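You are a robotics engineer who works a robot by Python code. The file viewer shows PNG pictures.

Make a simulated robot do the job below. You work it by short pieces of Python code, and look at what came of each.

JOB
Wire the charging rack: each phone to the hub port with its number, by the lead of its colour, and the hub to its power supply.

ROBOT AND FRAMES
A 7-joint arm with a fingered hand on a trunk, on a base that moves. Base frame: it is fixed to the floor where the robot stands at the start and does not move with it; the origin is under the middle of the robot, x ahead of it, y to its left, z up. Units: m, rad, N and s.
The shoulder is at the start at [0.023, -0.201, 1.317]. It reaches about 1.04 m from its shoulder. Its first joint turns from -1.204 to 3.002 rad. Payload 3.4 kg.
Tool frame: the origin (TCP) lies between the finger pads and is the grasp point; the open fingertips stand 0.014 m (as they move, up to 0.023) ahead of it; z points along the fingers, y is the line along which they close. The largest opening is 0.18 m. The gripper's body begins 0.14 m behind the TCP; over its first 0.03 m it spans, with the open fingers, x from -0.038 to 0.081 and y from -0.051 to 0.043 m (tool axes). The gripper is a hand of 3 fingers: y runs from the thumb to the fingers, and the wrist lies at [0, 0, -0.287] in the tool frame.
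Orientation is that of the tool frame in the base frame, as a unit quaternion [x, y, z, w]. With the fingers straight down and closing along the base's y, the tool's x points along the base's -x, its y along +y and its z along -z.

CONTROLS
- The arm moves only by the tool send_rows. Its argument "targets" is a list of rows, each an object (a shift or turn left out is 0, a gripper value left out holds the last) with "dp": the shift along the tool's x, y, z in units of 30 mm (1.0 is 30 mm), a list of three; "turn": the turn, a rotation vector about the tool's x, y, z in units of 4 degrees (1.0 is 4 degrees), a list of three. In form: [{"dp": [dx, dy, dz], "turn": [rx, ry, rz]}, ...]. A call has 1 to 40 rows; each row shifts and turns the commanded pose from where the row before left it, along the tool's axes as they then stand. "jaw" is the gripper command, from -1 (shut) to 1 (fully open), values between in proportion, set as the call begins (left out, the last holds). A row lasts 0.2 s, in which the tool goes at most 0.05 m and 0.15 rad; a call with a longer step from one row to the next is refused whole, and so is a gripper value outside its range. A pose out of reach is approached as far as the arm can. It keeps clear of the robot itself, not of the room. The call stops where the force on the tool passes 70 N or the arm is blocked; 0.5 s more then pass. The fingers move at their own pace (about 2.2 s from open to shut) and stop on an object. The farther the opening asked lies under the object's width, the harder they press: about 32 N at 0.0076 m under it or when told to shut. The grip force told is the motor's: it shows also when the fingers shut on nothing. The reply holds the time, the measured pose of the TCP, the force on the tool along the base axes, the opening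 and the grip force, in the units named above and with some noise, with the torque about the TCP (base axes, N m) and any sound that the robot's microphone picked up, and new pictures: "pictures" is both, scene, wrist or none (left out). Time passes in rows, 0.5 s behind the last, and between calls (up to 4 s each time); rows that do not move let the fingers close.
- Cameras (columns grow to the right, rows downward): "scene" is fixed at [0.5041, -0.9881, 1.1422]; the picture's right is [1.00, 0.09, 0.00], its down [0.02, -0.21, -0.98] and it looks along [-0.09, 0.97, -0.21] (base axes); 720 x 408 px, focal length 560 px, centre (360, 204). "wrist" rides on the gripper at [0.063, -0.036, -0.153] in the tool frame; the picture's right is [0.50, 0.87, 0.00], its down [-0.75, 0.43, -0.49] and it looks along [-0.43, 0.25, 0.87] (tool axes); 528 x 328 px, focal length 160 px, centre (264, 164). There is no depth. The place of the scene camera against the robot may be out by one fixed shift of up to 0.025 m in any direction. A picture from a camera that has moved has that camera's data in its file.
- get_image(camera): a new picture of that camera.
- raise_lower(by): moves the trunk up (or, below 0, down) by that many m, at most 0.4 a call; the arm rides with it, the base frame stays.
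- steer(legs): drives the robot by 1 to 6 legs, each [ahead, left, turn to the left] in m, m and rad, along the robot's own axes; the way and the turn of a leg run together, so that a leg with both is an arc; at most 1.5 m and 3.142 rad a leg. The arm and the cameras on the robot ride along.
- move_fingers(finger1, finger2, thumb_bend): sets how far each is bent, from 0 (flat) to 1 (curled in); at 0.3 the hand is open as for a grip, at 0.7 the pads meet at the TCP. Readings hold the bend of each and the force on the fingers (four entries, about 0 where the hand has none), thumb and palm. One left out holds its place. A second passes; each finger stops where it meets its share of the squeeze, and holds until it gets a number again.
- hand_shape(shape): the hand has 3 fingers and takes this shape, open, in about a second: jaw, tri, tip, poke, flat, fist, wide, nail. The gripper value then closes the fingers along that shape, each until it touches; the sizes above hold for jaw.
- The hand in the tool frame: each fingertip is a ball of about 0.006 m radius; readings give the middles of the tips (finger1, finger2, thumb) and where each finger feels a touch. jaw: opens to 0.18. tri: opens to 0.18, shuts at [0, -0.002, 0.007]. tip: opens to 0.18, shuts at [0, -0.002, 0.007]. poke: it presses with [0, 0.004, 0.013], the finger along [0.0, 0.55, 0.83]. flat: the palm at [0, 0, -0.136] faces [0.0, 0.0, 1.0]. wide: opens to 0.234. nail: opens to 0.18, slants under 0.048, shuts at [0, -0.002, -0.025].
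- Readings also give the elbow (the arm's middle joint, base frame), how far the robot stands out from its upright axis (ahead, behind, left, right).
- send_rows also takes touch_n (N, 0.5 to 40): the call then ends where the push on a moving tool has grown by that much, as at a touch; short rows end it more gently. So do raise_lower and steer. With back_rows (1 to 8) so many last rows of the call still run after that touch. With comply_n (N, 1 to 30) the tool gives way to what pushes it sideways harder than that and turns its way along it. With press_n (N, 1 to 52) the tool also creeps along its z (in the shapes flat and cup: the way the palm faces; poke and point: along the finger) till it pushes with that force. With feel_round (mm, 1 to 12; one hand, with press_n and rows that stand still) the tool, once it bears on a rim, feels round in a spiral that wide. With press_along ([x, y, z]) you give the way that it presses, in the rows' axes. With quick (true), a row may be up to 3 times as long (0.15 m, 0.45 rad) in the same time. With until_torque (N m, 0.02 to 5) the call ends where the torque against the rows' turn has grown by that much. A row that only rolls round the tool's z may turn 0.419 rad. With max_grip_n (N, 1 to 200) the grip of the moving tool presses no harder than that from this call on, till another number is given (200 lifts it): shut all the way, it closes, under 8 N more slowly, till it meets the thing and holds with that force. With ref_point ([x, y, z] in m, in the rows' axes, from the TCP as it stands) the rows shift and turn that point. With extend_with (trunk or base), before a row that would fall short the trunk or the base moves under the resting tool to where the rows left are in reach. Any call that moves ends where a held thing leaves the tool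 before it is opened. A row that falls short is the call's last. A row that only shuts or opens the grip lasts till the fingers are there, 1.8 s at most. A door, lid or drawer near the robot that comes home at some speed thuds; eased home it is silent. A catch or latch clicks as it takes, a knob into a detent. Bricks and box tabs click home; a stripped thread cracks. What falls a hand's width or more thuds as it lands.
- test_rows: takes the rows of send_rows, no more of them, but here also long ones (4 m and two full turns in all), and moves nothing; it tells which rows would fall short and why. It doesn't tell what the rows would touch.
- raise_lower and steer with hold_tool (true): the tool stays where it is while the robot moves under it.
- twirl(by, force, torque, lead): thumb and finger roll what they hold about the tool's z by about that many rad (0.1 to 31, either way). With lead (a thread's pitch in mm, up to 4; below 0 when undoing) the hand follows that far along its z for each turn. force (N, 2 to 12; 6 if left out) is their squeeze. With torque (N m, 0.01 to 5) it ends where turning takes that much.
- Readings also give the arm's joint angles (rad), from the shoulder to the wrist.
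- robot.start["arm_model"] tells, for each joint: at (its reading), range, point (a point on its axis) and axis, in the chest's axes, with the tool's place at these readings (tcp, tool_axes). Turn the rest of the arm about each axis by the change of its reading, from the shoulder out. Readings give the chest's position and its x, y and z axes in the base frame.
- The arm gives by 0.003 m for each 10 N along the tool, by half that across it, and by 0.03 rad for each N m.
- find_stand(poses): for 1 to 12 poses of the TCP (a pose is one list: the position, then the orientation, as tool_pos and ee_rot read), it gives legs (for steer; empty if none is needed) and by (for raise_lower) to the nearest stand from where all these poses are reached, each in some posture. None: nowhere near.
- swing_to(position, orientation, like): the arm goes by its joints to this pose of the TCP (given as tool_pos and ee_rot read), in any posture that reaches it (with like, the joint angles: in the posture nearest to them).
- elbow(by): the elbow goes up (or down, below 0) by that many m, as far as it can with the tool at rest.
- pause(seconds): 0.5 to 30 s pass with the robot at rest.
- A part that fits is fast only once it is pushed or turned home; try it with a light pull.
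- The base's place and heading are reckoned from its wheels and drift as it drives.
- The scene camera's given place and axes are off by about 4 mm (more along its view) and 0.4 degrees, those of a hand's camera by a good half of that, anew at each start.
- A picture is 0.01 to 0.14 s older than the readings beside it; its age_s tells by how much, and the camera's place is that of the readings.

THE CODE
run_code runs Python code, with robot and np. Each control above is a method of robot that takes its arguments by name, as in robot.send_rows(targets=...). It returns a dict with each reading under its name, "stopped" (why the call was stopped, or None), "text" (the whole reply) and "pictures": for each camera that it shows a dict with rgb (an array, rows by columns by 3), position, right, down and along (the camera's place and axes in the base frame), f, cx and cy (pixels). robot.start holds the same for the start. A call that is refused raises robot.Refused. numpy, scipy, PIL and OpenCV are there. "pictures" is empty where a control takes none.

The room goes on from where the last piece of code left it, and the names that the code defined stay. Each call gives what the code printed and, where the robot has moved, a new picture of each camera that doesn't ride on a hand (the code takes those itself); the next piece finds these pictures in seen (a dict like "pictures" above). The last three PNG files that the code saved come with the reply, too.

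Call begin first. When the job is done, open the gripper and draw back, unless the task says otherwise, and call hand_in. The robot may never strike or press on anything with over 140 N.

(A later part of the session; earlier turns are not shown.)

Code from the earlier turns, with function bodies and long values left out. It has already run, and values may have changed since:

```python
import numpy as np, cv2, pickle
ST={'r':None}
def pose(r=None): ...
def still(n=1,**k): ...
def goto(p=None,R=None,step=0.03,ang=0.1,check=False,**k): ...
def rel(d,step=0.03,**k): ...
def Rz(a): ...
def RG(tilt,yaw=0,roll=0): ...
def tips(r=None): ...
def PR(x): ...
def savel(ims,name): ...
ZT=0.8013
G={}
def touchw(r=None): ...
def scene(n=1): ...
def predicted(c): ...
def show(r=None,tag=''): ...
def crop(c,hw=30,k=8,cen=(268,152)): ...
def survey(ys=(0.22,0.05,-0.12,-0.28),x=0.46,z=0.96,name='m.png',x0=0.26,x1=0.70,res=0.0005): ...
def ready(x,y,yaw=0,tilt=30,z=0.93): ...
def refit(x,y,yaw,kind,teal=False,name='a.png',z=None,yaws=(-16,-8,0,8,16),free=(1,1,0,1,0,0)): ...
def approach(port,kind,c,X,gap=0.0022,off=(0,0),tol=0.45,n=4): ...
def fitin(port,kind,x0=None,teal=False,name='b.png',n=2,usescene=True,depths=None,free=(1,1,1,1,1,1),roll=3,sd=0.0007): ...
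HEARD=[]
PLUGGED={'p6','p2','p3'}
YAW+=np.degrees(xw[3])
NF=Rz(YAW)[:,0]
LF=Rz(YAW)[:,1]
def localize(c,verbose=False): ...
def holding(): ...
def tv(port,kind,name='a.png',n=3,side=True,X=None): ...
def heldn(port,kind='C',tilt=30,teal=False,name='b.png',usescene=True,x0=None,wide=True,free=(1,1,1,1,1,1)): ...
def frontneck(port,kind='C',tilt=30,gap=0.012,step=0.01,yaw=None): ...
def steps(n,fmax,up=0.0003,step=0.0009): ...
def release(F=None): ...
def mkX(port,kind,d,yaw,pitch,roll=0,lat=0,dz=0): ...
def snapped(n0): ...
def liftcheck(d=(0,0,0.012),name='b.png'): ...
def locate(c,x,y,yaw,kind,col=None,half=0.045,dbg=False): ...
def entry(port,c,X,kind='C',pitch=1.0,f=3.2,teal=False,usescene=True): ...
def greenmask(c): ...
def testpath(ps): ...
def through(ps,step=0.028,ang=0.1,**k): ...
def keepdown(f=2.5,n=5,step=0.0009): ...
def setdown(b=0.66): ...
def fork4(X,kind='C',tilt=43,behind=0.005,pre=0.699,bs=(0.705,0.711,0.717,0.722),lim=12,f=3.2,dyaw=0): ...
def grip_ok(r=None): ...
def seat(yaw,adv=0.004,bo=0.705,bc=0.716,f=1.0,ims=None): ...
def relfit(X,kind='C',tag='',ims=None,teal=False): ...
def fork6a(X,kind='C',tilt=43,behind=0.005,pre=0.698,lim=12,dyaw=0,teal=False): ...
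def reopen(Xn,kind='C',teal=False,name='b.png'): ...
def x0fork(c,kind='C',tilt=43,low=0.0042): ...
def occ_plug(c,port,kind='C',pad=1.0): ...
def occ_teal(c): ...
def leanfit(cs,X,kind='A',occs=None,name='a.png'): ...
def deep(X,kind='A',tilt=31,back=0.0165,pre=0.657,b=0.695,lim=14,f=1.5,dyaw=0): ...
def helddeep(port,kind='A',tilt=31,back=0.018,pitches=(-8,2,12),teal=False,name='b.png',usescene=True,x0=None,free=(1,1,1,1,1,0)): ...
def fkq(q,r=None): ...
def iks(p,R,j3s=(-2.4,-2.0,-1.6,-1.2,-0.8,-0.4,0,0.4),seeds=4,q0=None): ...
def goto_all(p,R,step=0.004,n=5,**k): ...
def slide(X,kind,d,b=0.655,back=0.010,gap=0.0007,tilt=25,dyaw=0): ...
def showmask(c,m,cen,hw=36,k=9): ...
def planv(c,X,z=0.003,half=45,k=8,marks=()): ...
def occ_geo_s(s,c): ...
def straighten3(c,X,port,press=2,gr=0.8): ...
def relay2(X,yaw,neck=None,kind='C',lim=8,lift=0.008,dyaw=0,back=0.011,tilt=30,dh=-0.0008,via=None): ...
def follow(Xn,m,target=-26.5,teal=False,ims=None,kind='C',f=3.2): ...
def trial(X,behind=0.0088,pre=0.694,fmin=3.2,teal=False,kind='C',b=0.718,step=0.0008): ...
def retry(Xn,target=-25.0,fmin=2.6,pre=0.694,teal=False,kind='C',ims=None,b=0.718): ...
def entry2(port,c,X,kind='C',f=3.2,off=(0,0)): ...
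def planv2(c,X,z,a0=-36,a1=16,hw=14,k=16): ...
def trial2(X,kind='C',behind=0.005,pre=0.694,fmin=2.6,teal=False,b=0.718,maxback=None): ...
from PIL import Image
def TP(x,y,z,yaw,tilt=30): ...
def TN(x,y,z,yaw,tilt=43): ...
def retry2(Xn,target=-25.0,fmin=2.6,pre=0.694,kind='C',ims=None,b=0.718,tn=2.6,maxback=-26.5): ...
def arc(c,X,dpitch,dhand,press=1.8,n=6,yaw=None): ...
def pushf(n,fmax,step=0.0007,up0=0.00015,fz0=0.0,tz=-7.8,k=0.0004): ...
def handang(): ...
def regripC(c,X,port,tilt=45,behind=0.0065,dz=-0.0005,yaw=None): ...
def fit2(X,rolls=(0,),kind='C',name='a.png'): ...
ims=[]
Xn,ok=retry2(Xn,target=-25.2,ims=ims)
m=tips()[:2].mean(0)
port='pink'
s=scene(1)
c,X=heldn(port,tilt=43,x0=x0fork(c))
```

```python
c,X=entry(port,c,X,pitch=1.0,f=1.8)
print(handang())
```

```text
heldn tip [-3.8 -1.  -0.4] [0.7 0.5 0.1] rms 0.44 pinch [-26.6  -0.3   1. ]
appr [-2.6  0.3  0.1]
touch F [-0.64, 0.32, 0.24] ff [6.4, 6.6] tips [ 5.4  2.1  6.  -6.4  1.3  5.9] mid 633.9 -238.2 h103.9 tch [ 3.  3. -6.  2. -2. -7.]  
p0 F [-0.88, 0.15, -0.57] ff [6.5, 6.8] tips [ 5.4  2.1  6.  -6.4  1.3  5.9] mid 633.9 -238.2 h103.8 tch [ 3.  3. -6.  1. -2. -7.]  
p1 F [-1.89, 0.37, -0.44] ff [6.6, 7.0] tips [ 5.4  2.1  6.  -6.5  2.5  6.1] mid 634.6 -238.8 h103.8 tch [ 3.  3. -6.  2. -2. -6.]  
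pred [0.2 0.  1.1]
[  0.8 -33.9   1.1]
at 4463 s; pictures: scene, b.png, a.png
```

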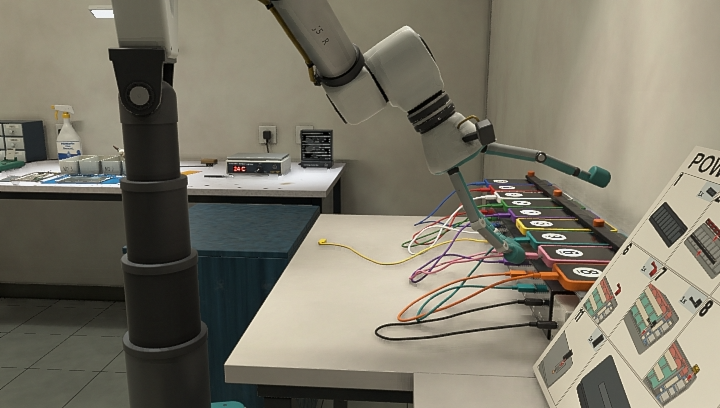

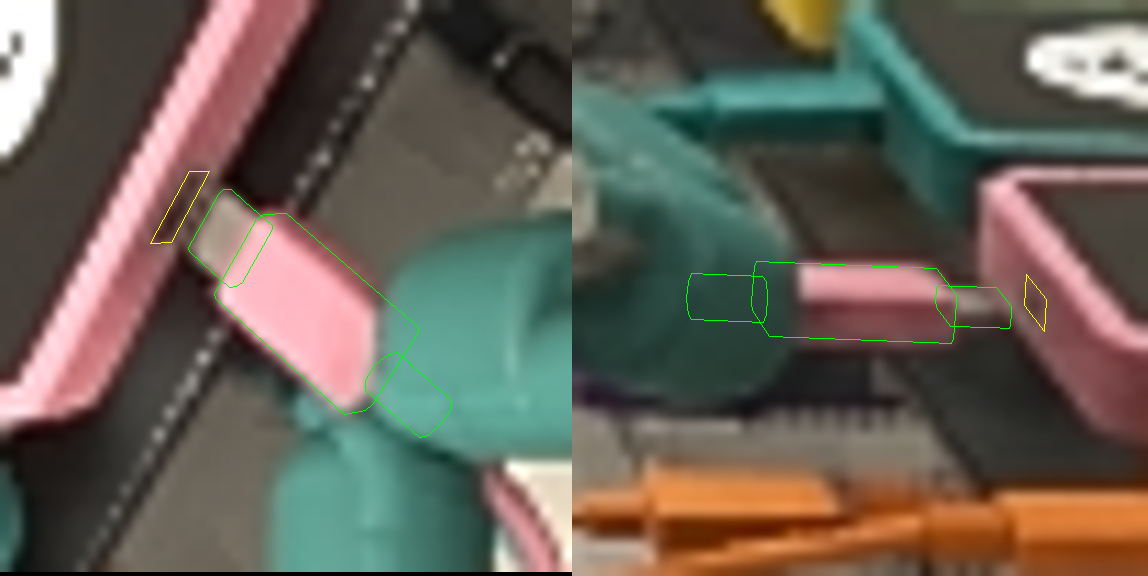

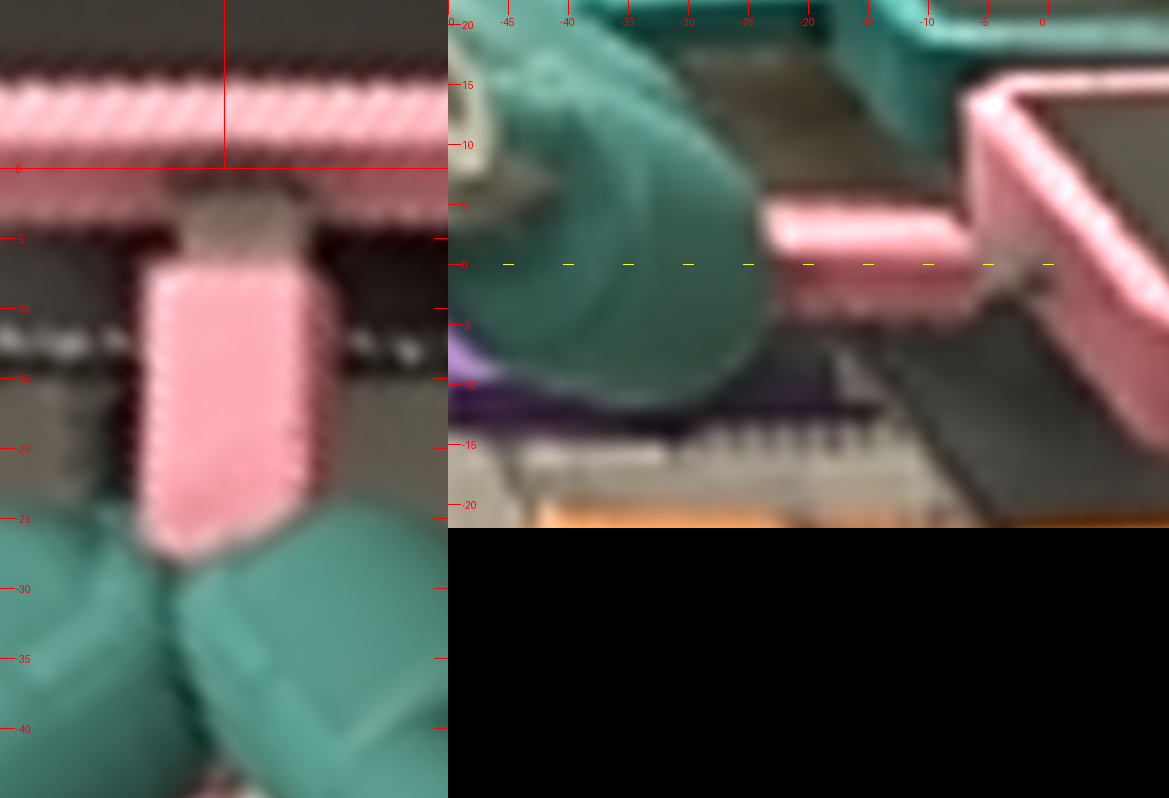

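```python
c,X1=fitin(port,'C',mkX(port,'C',0.0,1,1),sd=0.003,roll=8,n=3)
print('tips in plug',(PR(X1).T@(tips()[:2].mean(0)-pose()[0]+c['p']-X1[:3])*1000).round(1))
c=localize(look(3));c,X2=heldn(port,tilt=43,x0=X1,name='c.png')
```

```text
fit [ 0.6  1.4 -0.6] rms 0.45 tip [-0.4  0.1 -0.1]
tips in plug [-27.1  -0.7   5.9]
heldn tip [-0.4  0.1 -0.1] [ 0.6  1.4 -0.6] rms 0.45 pinch [-27.   -0.6   1.4]
at 4463 s; pictures: b.png, c.png
```

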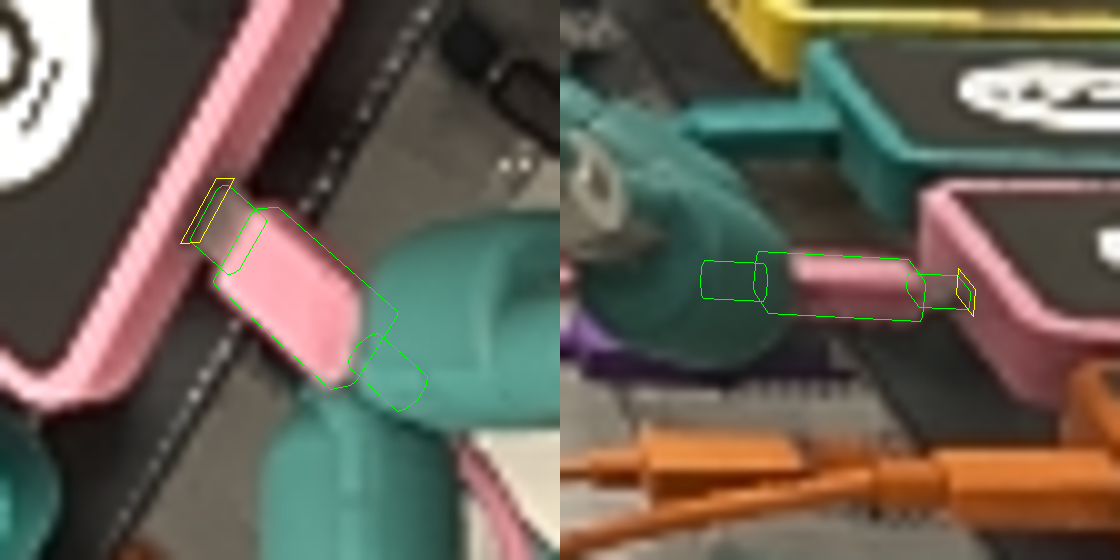

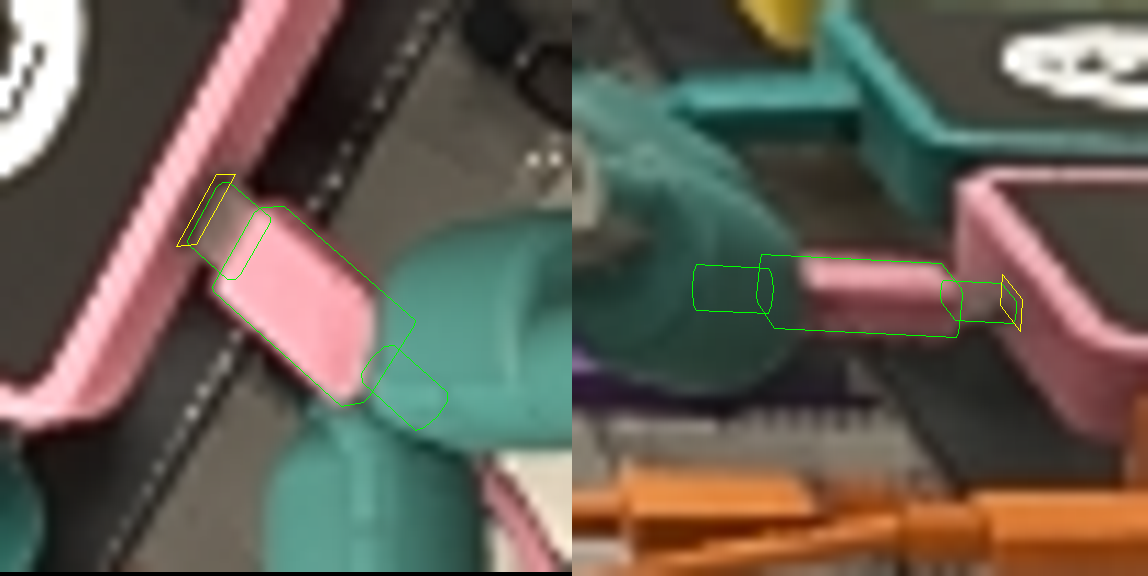

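```python
rel(-NF*0.0028+[0,0,-0.0008],step=0.001);show(wait(),'back')
c=localize(look(3));c,X=heldn(port,tilt=43,x0=predicted(c),name='c.png')
c,X=approach(port,'C',c,X,gap=0.0016,tol=0.35,n=3,off=(-0.0002,-0.0005))
rel(NF*0.0045,step=0.0005,touch_n=1.3); show(wait(),'touch')
steps(3,1.8,up=0.0)
c,X1=fitin(port,'C',mkX(port,'C',0.0,1,1),sd=0.003,roll=8,n=3)
c=tv(port,'C')
```

```text
back F [-0.27, 0.34, -0.03] ff [6.1, 6.3] tips [ 5.4  2.1  6.  -5.7  1.7  6.4] mid 633.6 -239.1 h102.2 tch [ 3.  2. -6.  1. -2. -6.]  
heldn tip [-2.3  0.4 -1.4] [1.8 2.2 0. ] rms 0.44 pinch [-26.5  -0.4   0.8]
appr [-2.2  0.  -0.8]
touch F [-0.96, 0.0, -0.45] ff [6.1, 6.5] tips [ 5.4  2.1  6.  -5.7  3.   5.9] mid 634.6 -239.7 h105.7 tch [ 3.  3. -7.  2. -1. -5.]  
p0 F [-0.43, 0.25, -0.57] ff [6.1, 6.4] tips [ 5.4  2.1  6.  -5.7  3.   5.9] mid 634.6 -239.7 h105.6 tch [ 4.  3. -6.  3. -2. -5.]  
p1 F [-2.02, 0.12, -0.19] ff [7.0, 6.9] tips [ 5.4  2.1  6.  -5.7  3.1  7.1] mid 635.4 -239.5 h104.7 tch [ 3.  4. -6.  2. -2. -6.]  
fit [ 0.2  0.4 -0.9] rms 0.45 tip [-0.2 -0.1 -0.2]
at 4469 s; pictures: scene, c.png, b.png, a.png
```

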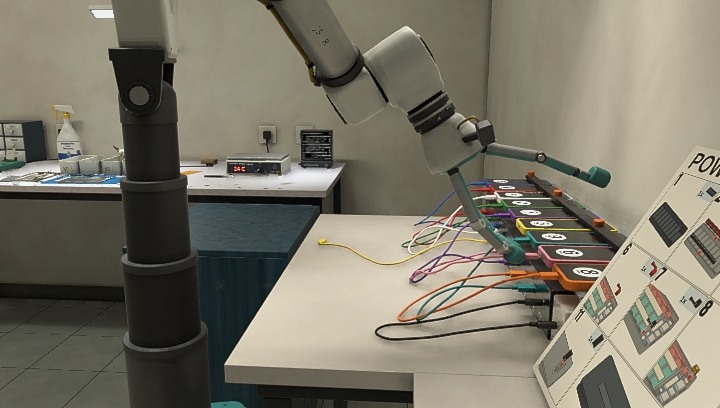

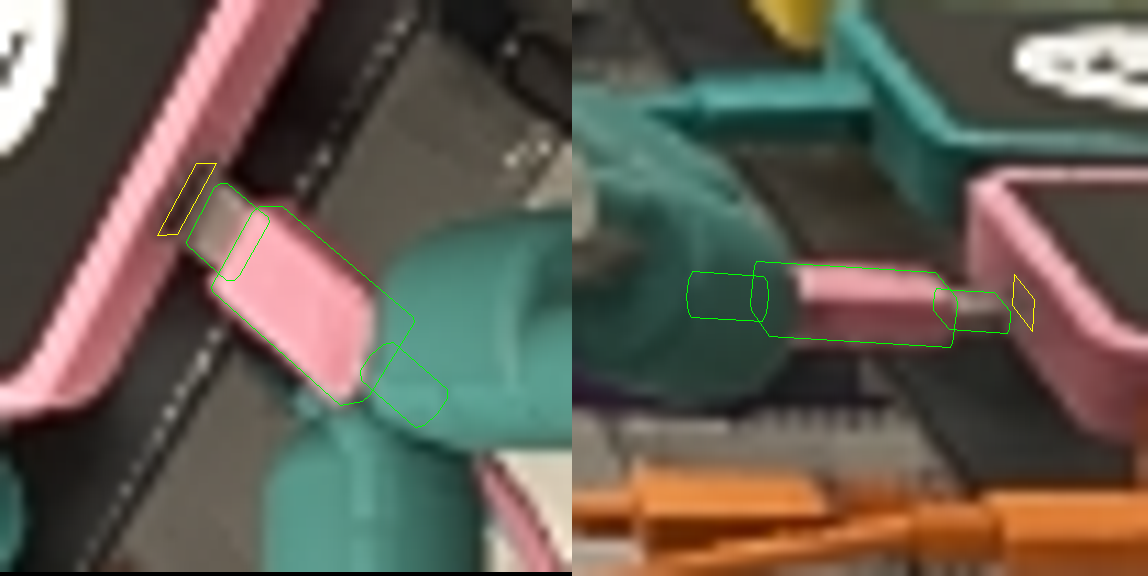

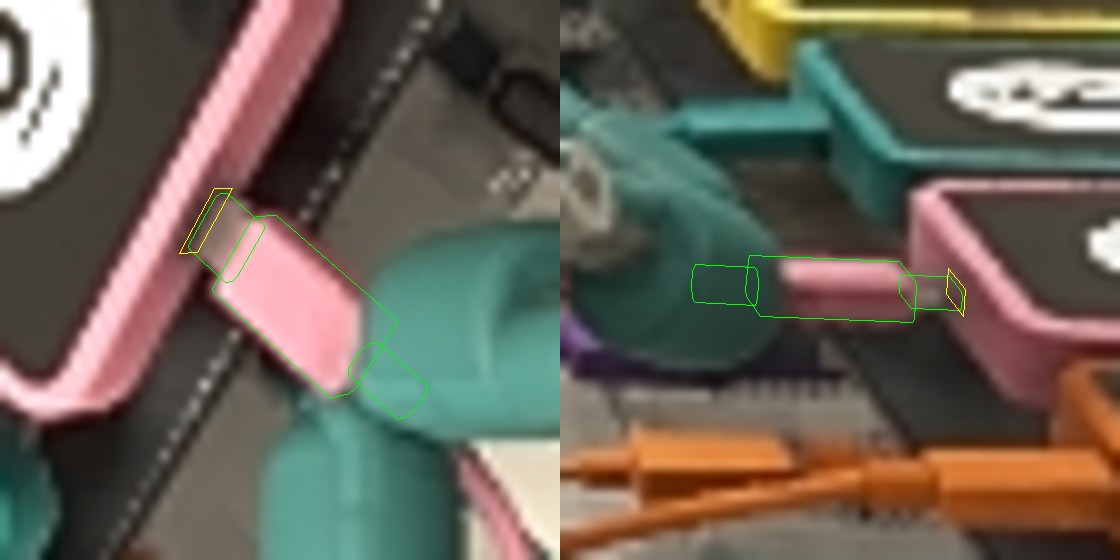

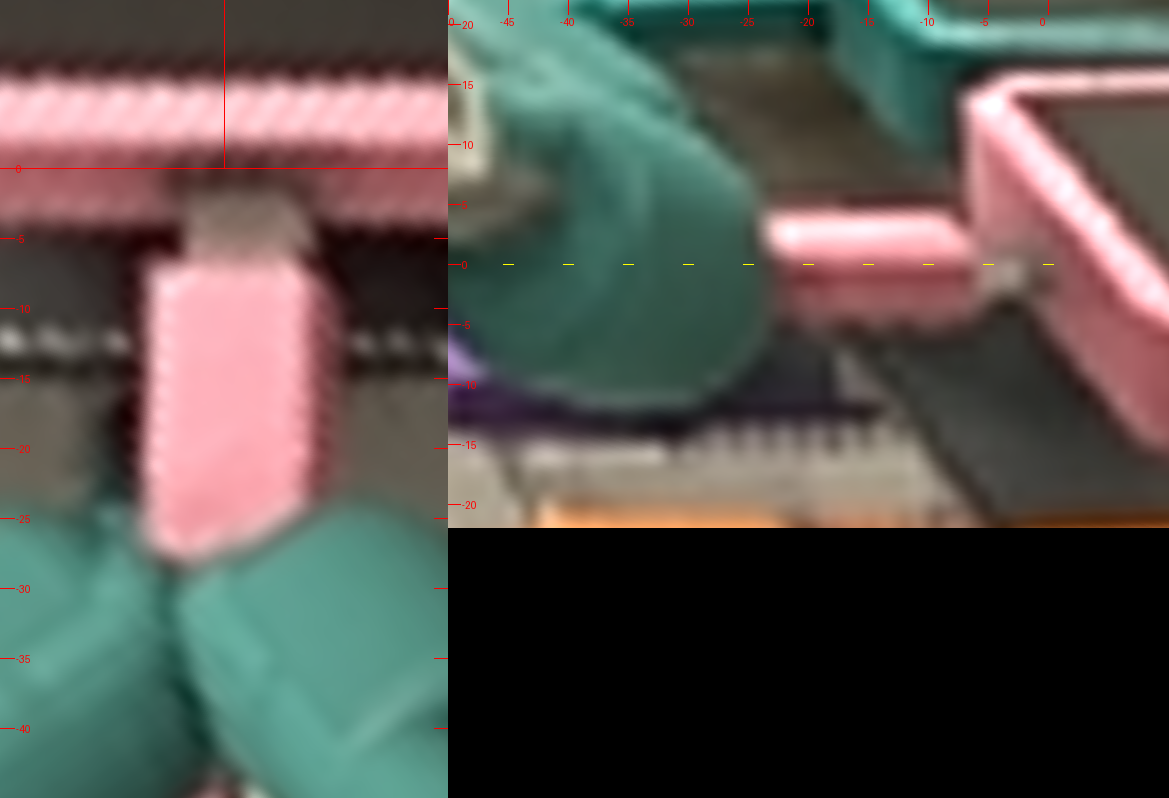

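```python
def pushz(n,fmax,step=0.0009,up0=0.00025,fz0=0.0,tz=-7.8,k=0.0003,y0=None):
    n0=len(HEARD);r=wait()
    for i in range(n):
        F=np.array(r['mean force']);dy=0 if y0 is None else float(np.clip(0.3*(y0-tips()[:2,1].mean()),-0.0003,0.0003))
        rel(NF*step+LF*dy+[0,0,up0+float(np.clip(k*(F[2]-fz0),-0.0005,0.0005))],step=0.002);r=wait();show(r,'f%d'%i)
        t=np.nanmean((touchw(r)-tips(r)[:2])[:,2])*1000
        if snapped(n0): print('SNAP');return True
        if min(r['finger forces'][:2])<1 or -r['mean force'][0]>fmax or t<tz: break
    return False
y0=tips()[:2,1].mean()+0.0005
ok=pushz(7,5.2,y0=y0)
c,X1=fitin(port,'C',mkX(port,'C',0.0003,1,1),sd=0.003,roll=8,n=3)
print('tips in plug',(PR(X1).T@(tips()[:2].mean(0)-pose()[0]+c['p']-X1[:3])*1000).round(1))
c=tv(port,'C')
```

```text
f0 F [-2.93, 0.22, 0.38] ff [6.9, 7.3] tips [ 4.3  4.   6.  -5.7  3.1  7.1] mid 634.4 -237.7 h103.2 tch [ 5.  2. -6.  2. -2. -5.]  
f1 F [-4.08, -0.1, 0.1] ff [7.6, 7.2] tips [ 4.6  3.5  5.5 -6.   3.5  6.9] mid 634.9 -238.0 h103.4 tch [ 5.  1. -6.  3. -2. -6.]  
f2 F [-4.61, 0.38, 0.0] ff [7.1, 7.6] tips [ 3.9  4.3  5.7 -6.   3.5  6.9] mid 635.0 -238.0 h103.6 tch [ 4.  1. -7.  3. -1. -5.]  
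f3 F [-4.94, 0.61, 0.16] ff [7.1, 8.1] tips [ 3.9  4.3  5.7 -6.   3.5  6.9] mid 635.5 -238.6 h103.0 tch [ 3.  1. -7.  4. -1. -5.]  
f4 F [-5.86, 0.83, 0.47] ff [7.2, 8.2] tips [ 4.1  5.   7.5 -6.2  4.9  6.4] mid 635.6 -239.3 h102.4 tch [ 3.  2. -5.  4. -0. -5.]  
fit [ 1.2 -0.5 -0.2] rms 0.43 tip [ 0.9 -0.4 -0.1]
tips in plug [-26.7  -0.2   5.4]
at 4475 s; pictures: scene, b.png, a.png
```

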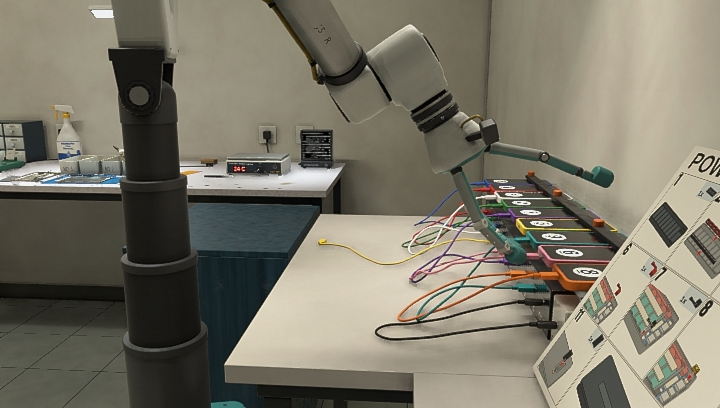

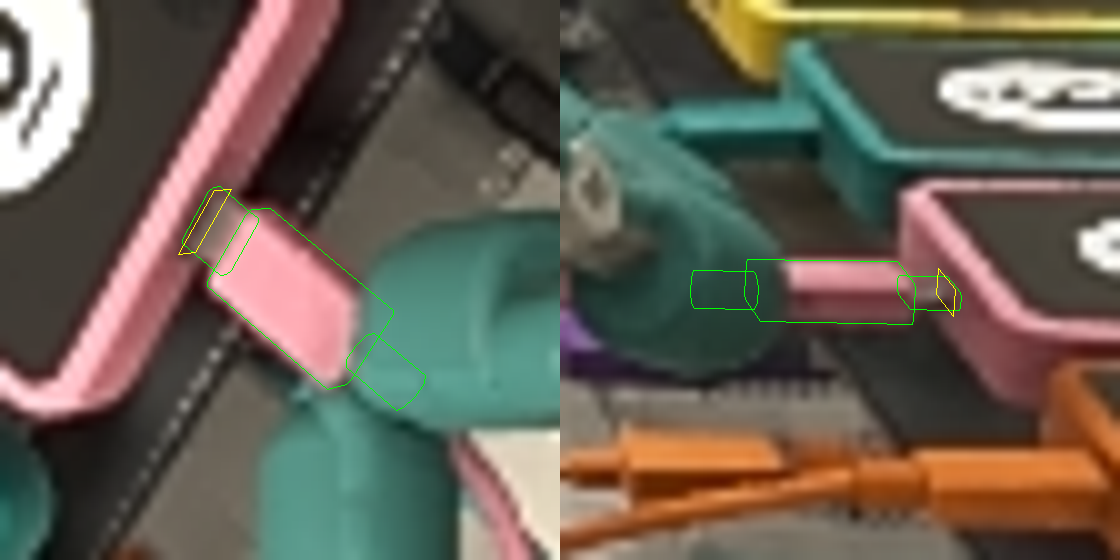

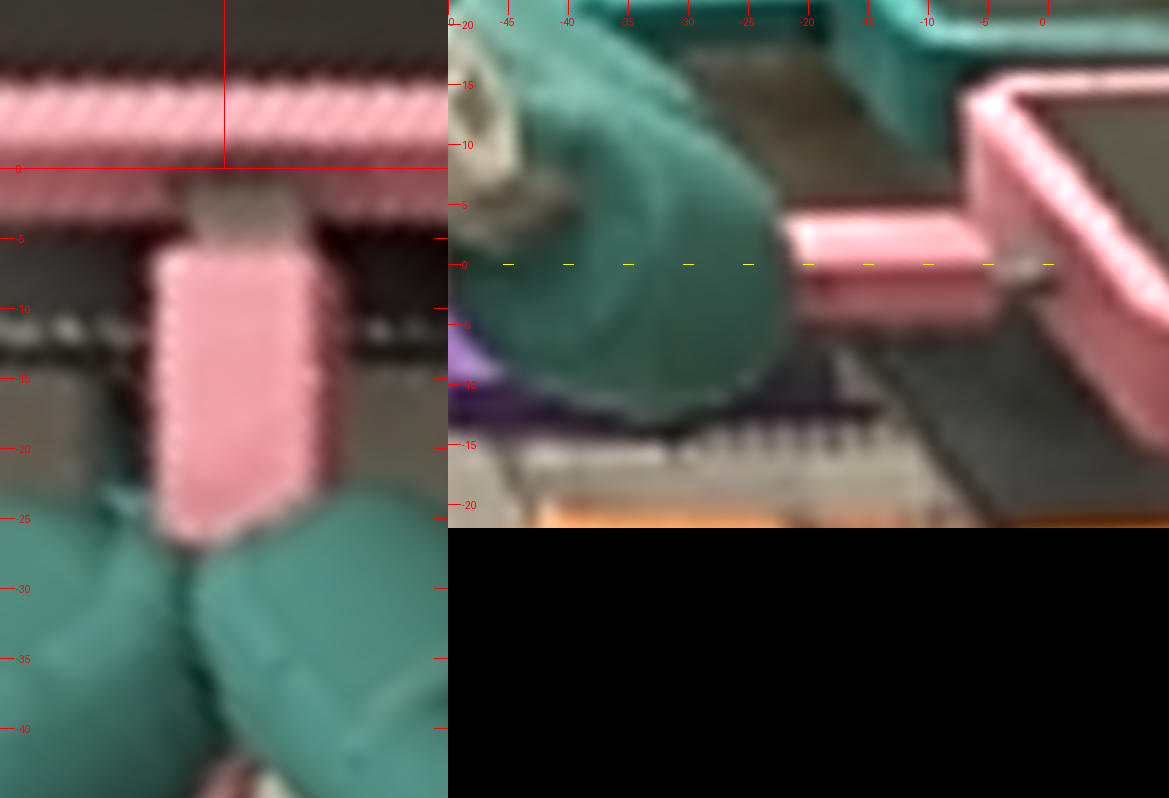

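```python
y0=-0.2380
ok=pushz(8,8.2,y0=y0,up0=0.0003)
c,X1=fitin(port,'C',mkX(port,'C',0.0015,1,1),sd=0.001,roll=8,n=3)
print('tips in plug',(PR(X1).T@(tips()[:2].mean(0)-pose()[0]+c['p']-X1[:3])*1000).round(1))
c=tv(port,'C')
```

```text
f0 F [-6.15, 0.17, 0.4] ff [7.7, 7.8] tips [ 4.1  5.   7.5 -6.2  4.9  6.4] mid 636.0 -238.8 h102.8 tch [ 2. -0. -4.  4. -2. -6.]  
f1 F [-7.52, 0.29, -0.33] ff [7.9, 8.4] tips [ 4.1  5.1  7.  -5.6  5.8  7.7] mid 637.3 -239.0 h102.5 tch [ 3.  0. -5.  2. -0. -5.]  
f2 F [-7.74, 0.68, 0.07] ff [7.6, 8.4] tips [ 4.1  5.1  7.  -5.6  5.8  7.7] mid 637.0 -239.1 h102.7 tch [ 2.  1. -5.  3. -0. -4.]  
f3 F [-8.45, 0.04, 0.11] ff [8.1, 7.9] tips [ 4.1  5.1  7.  -5.8  6.6  6.7] mid 637.3 -238.0 h102.9 tch [ 2.  1. -5.  4. -1. -4.]  
fit [ 0.9  0.6 -0.7] rms 0.41 tip [ 2.2  0.1 -0.3]
tips in plug [-26.2  -0.3   5.8]
at 4479 s; pictures: scene, b.png, a.png
```

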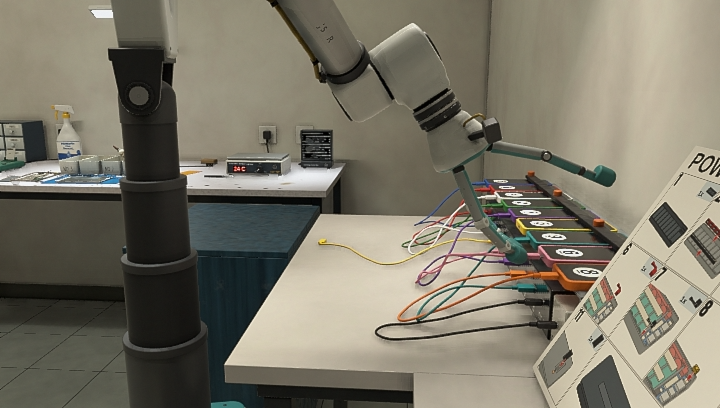

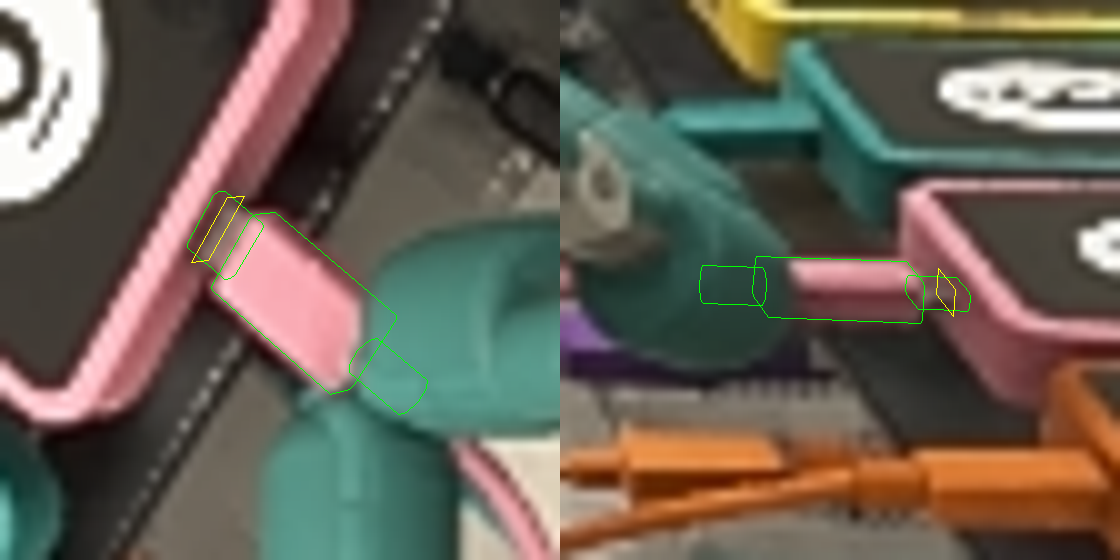

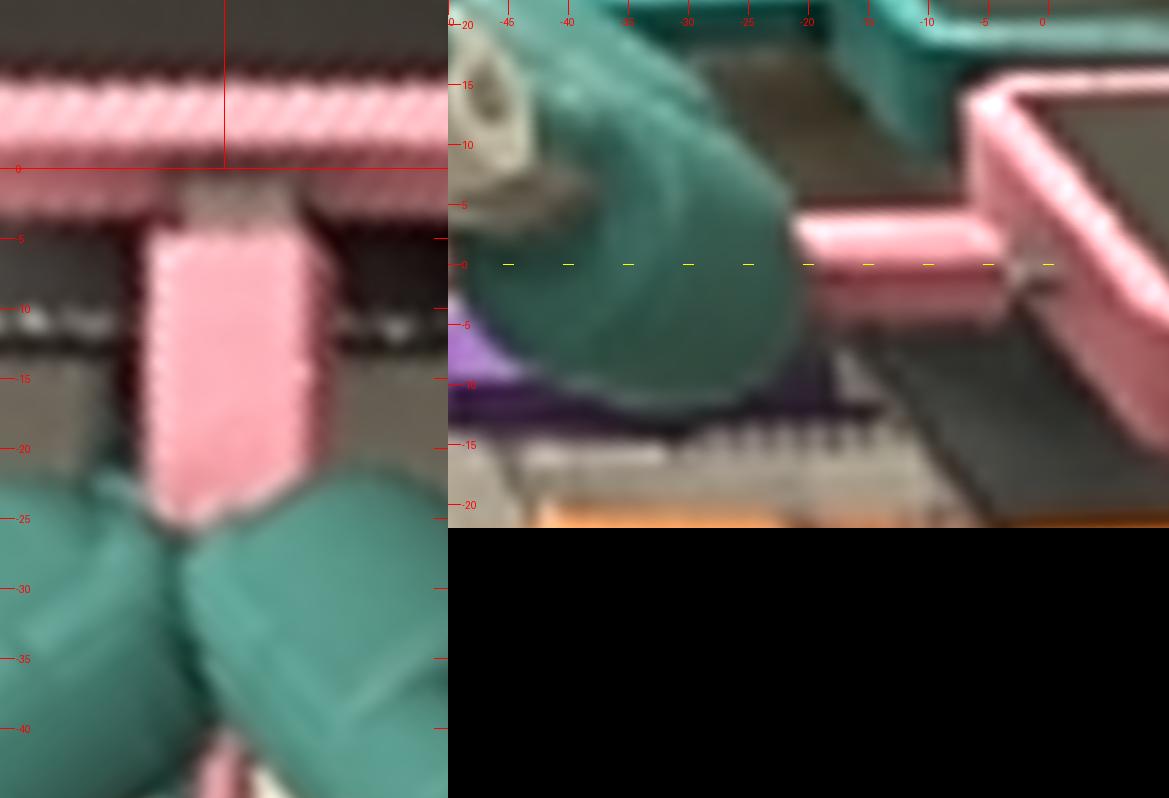

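```python
ok=pushz(12,12.8,y0=y0,up0=0.0003)
if ok: pushz(3,10.5,y0=y0,up0=0.0003)
c=tv(port,'C')
```

```text
f0 F [-8.38, 0.09, 0.31] ff [8.2, 7.8] tips [ 4.1  5.1  7.  -5.8  6.6  6.7] mid 637.3 -238.0 h103.0 tch [ 4.  0. -5.  4. -0. -5.]  
f1 F [-9.6, 0.36, 0.39] ff [7.9, 8.6] tips [ 5.6  6.8  7.5 -5.8  6.6  6.7] mid 637.7 -239.1 h102.7 tch [ 2.  2. -4.  2. -1. -6.]  
f2 F [-10.19, -0.46, 0.27] ff [9.0, 8.3] tips [ 5.6  6.8  7.5 -6.   8.1  7.3] mid 637.7 -239.0 h103.0 tch [ 4.  0. -5.  4. -1. -4.]  
f3 F [-10.92, -0.07, 1.07] ff [8.9, 8.8] tips [ 4.5  8.   6.7 -6.   8.1  7.3] mid 638.3 -237.5 h102.7 tch [ 5.  1. -6.  4.  0. -4.]  
   >> heard: snap
f4 F [-9.06, 0.17, 0.34] ff [6.5, 7.4] tips [ 4.3  7.2  7.1 -6.   8.1  7.3] mid 640.8 -239.2 h103.6 tch [ 3.  0. -5.  4.  0. -3.]  
SNAP
f0 F [-8.77, -0.31, 0.37] ff [7.5, 7.4] tips [ 4.6  8.5  6.7 -6.   8.1  7.3] mid 640.6 -239.1 h103.7 tch [ 5.  1. -5.  4.  0. -4.]  
f1 F [-9.6, -0.7, 0.41] ff [8.0, 7.7] tips [ 4.6  8.5  6.7 -6.   8.1  7.3] mid 641.2 -237.5 h105.0 tch [ 5.  1. -4.  4.  1. -4.]  
f2 F [-10.47, -0.86, 0.03] ff [8.8, 8.2] tips [ 4.6  8.5  6.7 -6.   8.1  7.3] mid 642.1 -238.7 h104.7 tch [ 5. -0. -5.  3.  0. -4.]
at 4488 s; pictures: scene, a.png
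```

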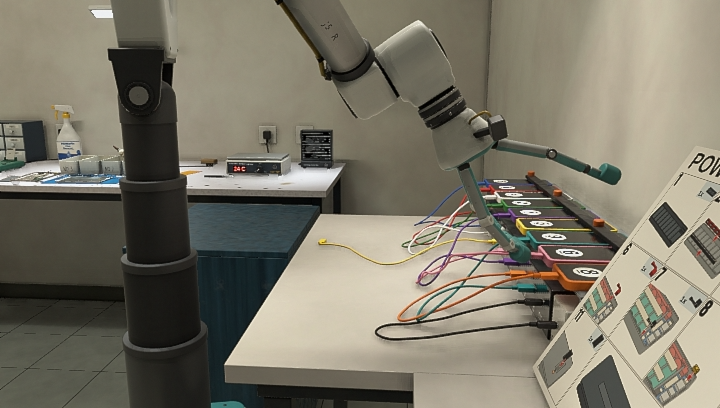

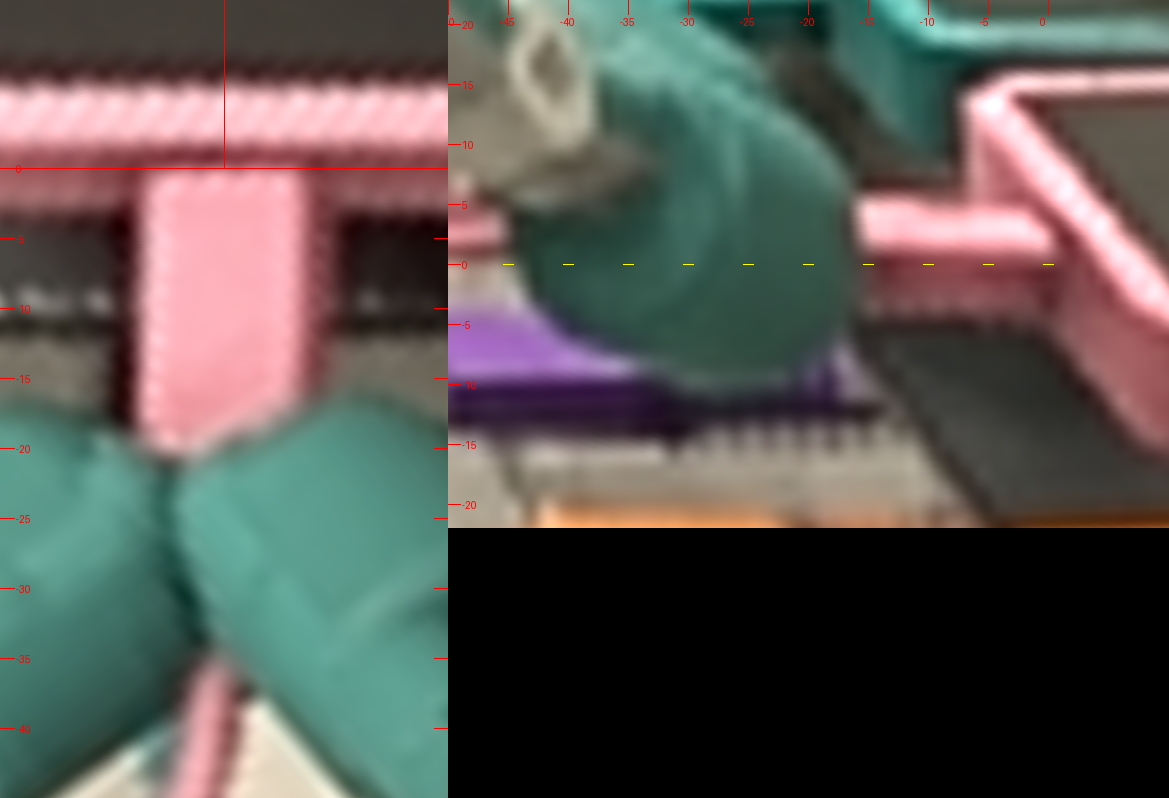

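```python
release();PLUGGED.add('pink')
c=tv(port,'C')
rel([-0.04,0.01,0.04],step=0.015)
goto(np.array([0.52,-0.2,1.0]),RG(30,-20),step=0.03,ang=0.1)
survey((-0.2,-0.04,0.12),x=0.47,z=1.0)
s=scene(1);savel([crop(s,130,4,cen=(420,280))],'s.png')
```

```text
eased F [-4.99, -0.42, -0.68] ff [6.3, 5.9] tips [ 4.5  6.6  7.6 -5.5  5.6  6.9] mid 641.5 -237.6 h104.9 tch [ 4. -0. -3.  4. -0. -4.]
at 4507 s; pictures: scene, a.png, m.png, s.png
```

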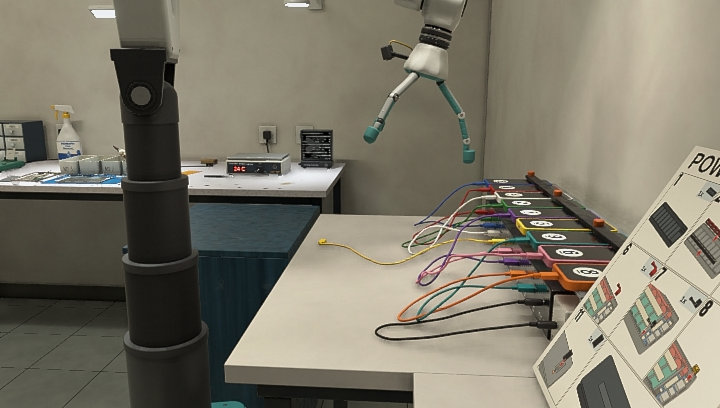

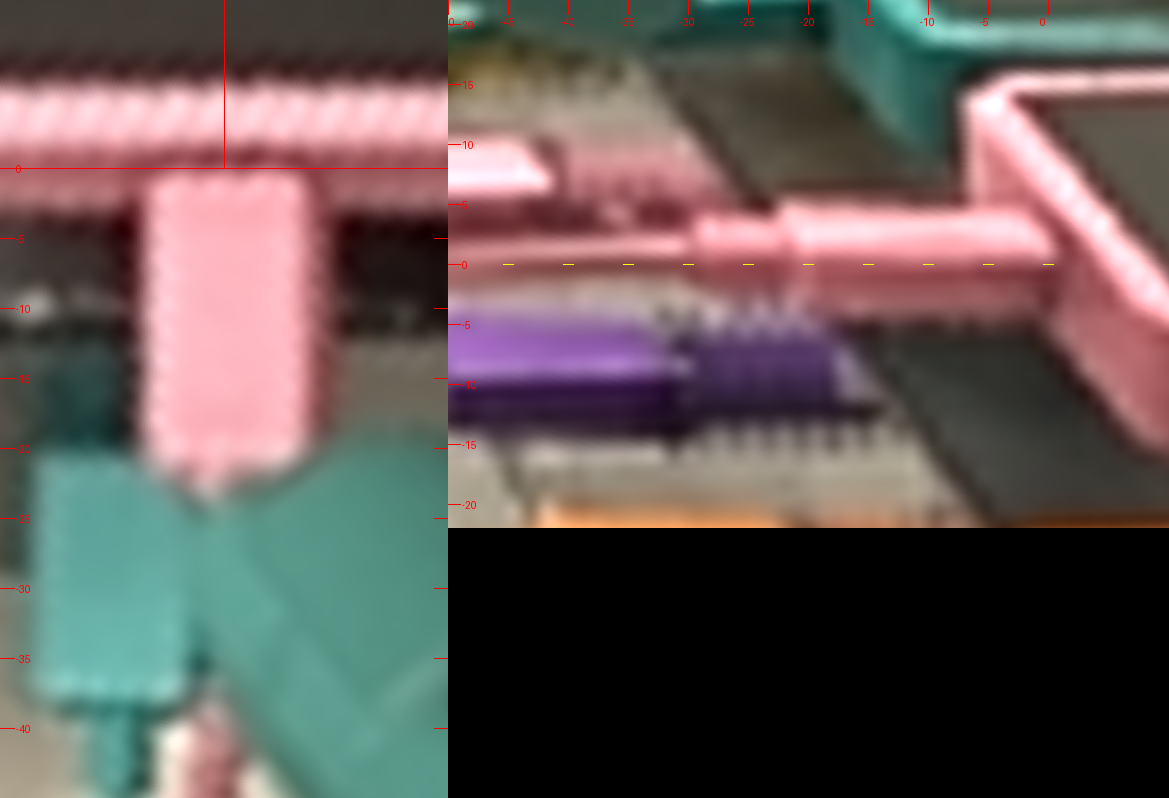

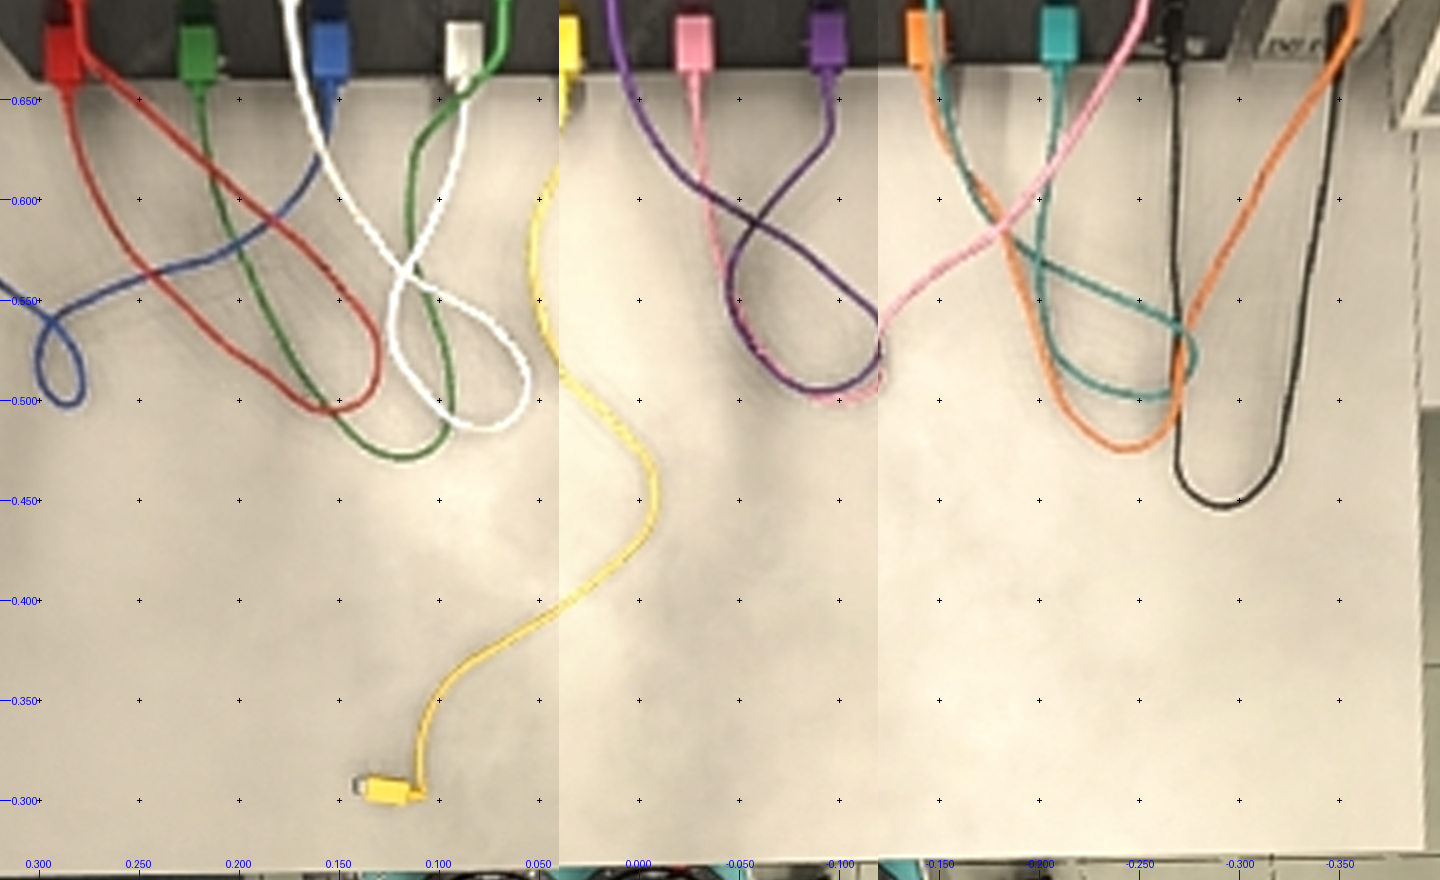

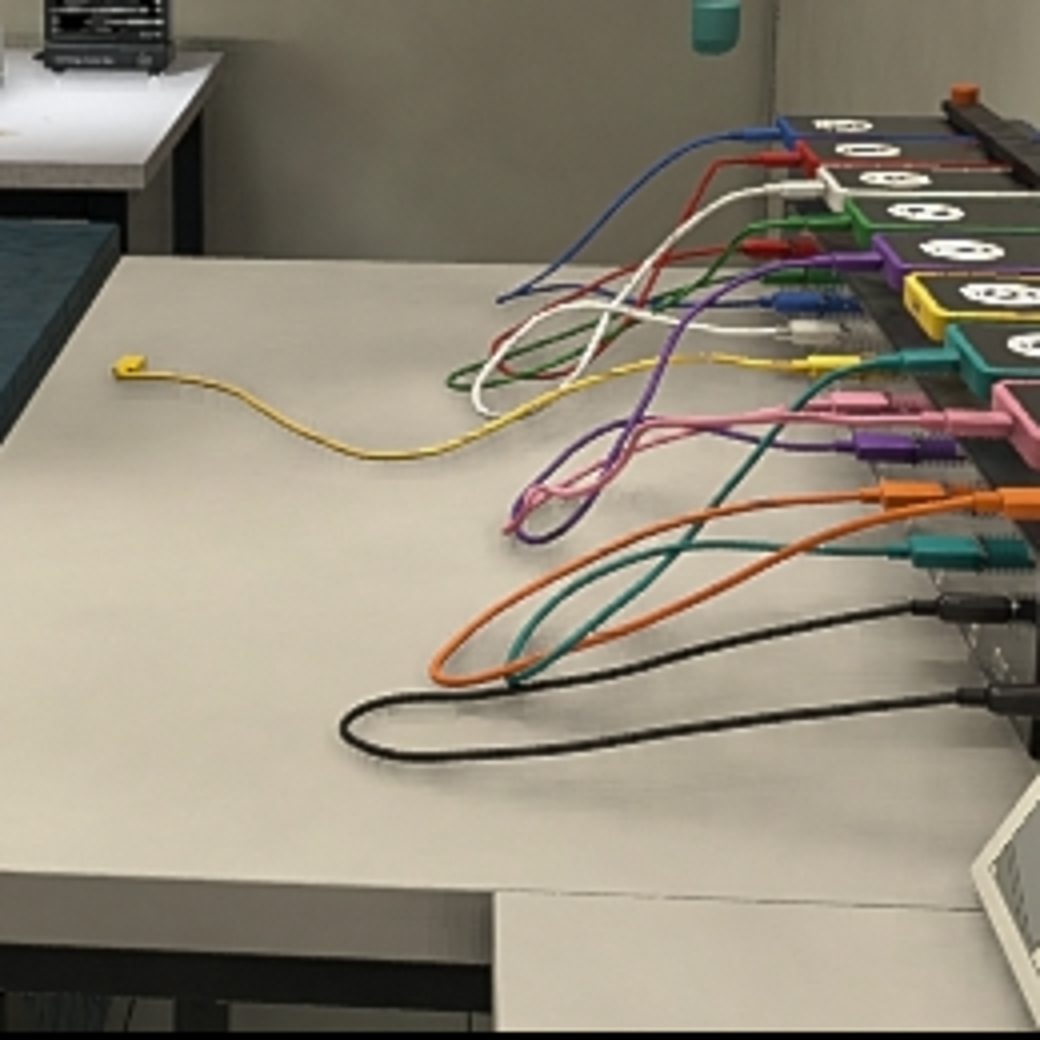

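```python
G['col']='yellow'
ready(0.33,0.14,-95,30,0.94)
R=RG(30,-95);T=np.array([0.305,0.127,ZT+0.045])+Rz(-95)@np.array([-0.028,-0.009,0])
goto(T-R@np.array([0,0.0025,0.0065]),R,step=0.02,ang=0.07);still(2)
x,y,yw=locate(look(1),0.305,0.127,85,'C')
X=refit(x,y,yw,'C')
c=G['c'];savel([planv(c,X,half=60,k=6)],'p.png')
ps=[TP(0.305,0.12,0.83,-70),TP(0.31,0.08,0.83,-30),TP(0.32,0.0,0.83,0,25),TP(0.335,-0.1,0.83,25,25),TP(0.36,-0.17,0.82,48)]
print(testpath(ps))
```

```text
blob [0.3059 0.1228] 90.1 area 1.68
plug [ 0.3074  0.1372  0.8042 82.4516  0.      0.    ] rms 0.42 mid [0.3061 0.1271 0.8042] joints [1.215, -0.059, -2.012, 1.655, 1.456, -1.644, 0.586]
(12, 'every row is in reach\nfingertips at the last pose, as now bent (base frame): [[0.372, -0.193, 0.813], [0.335, -0.16, 0.813], [0.317, -0.218, 0.833]]')
at 4516 s; pictures: scene, a.png, p.png
```

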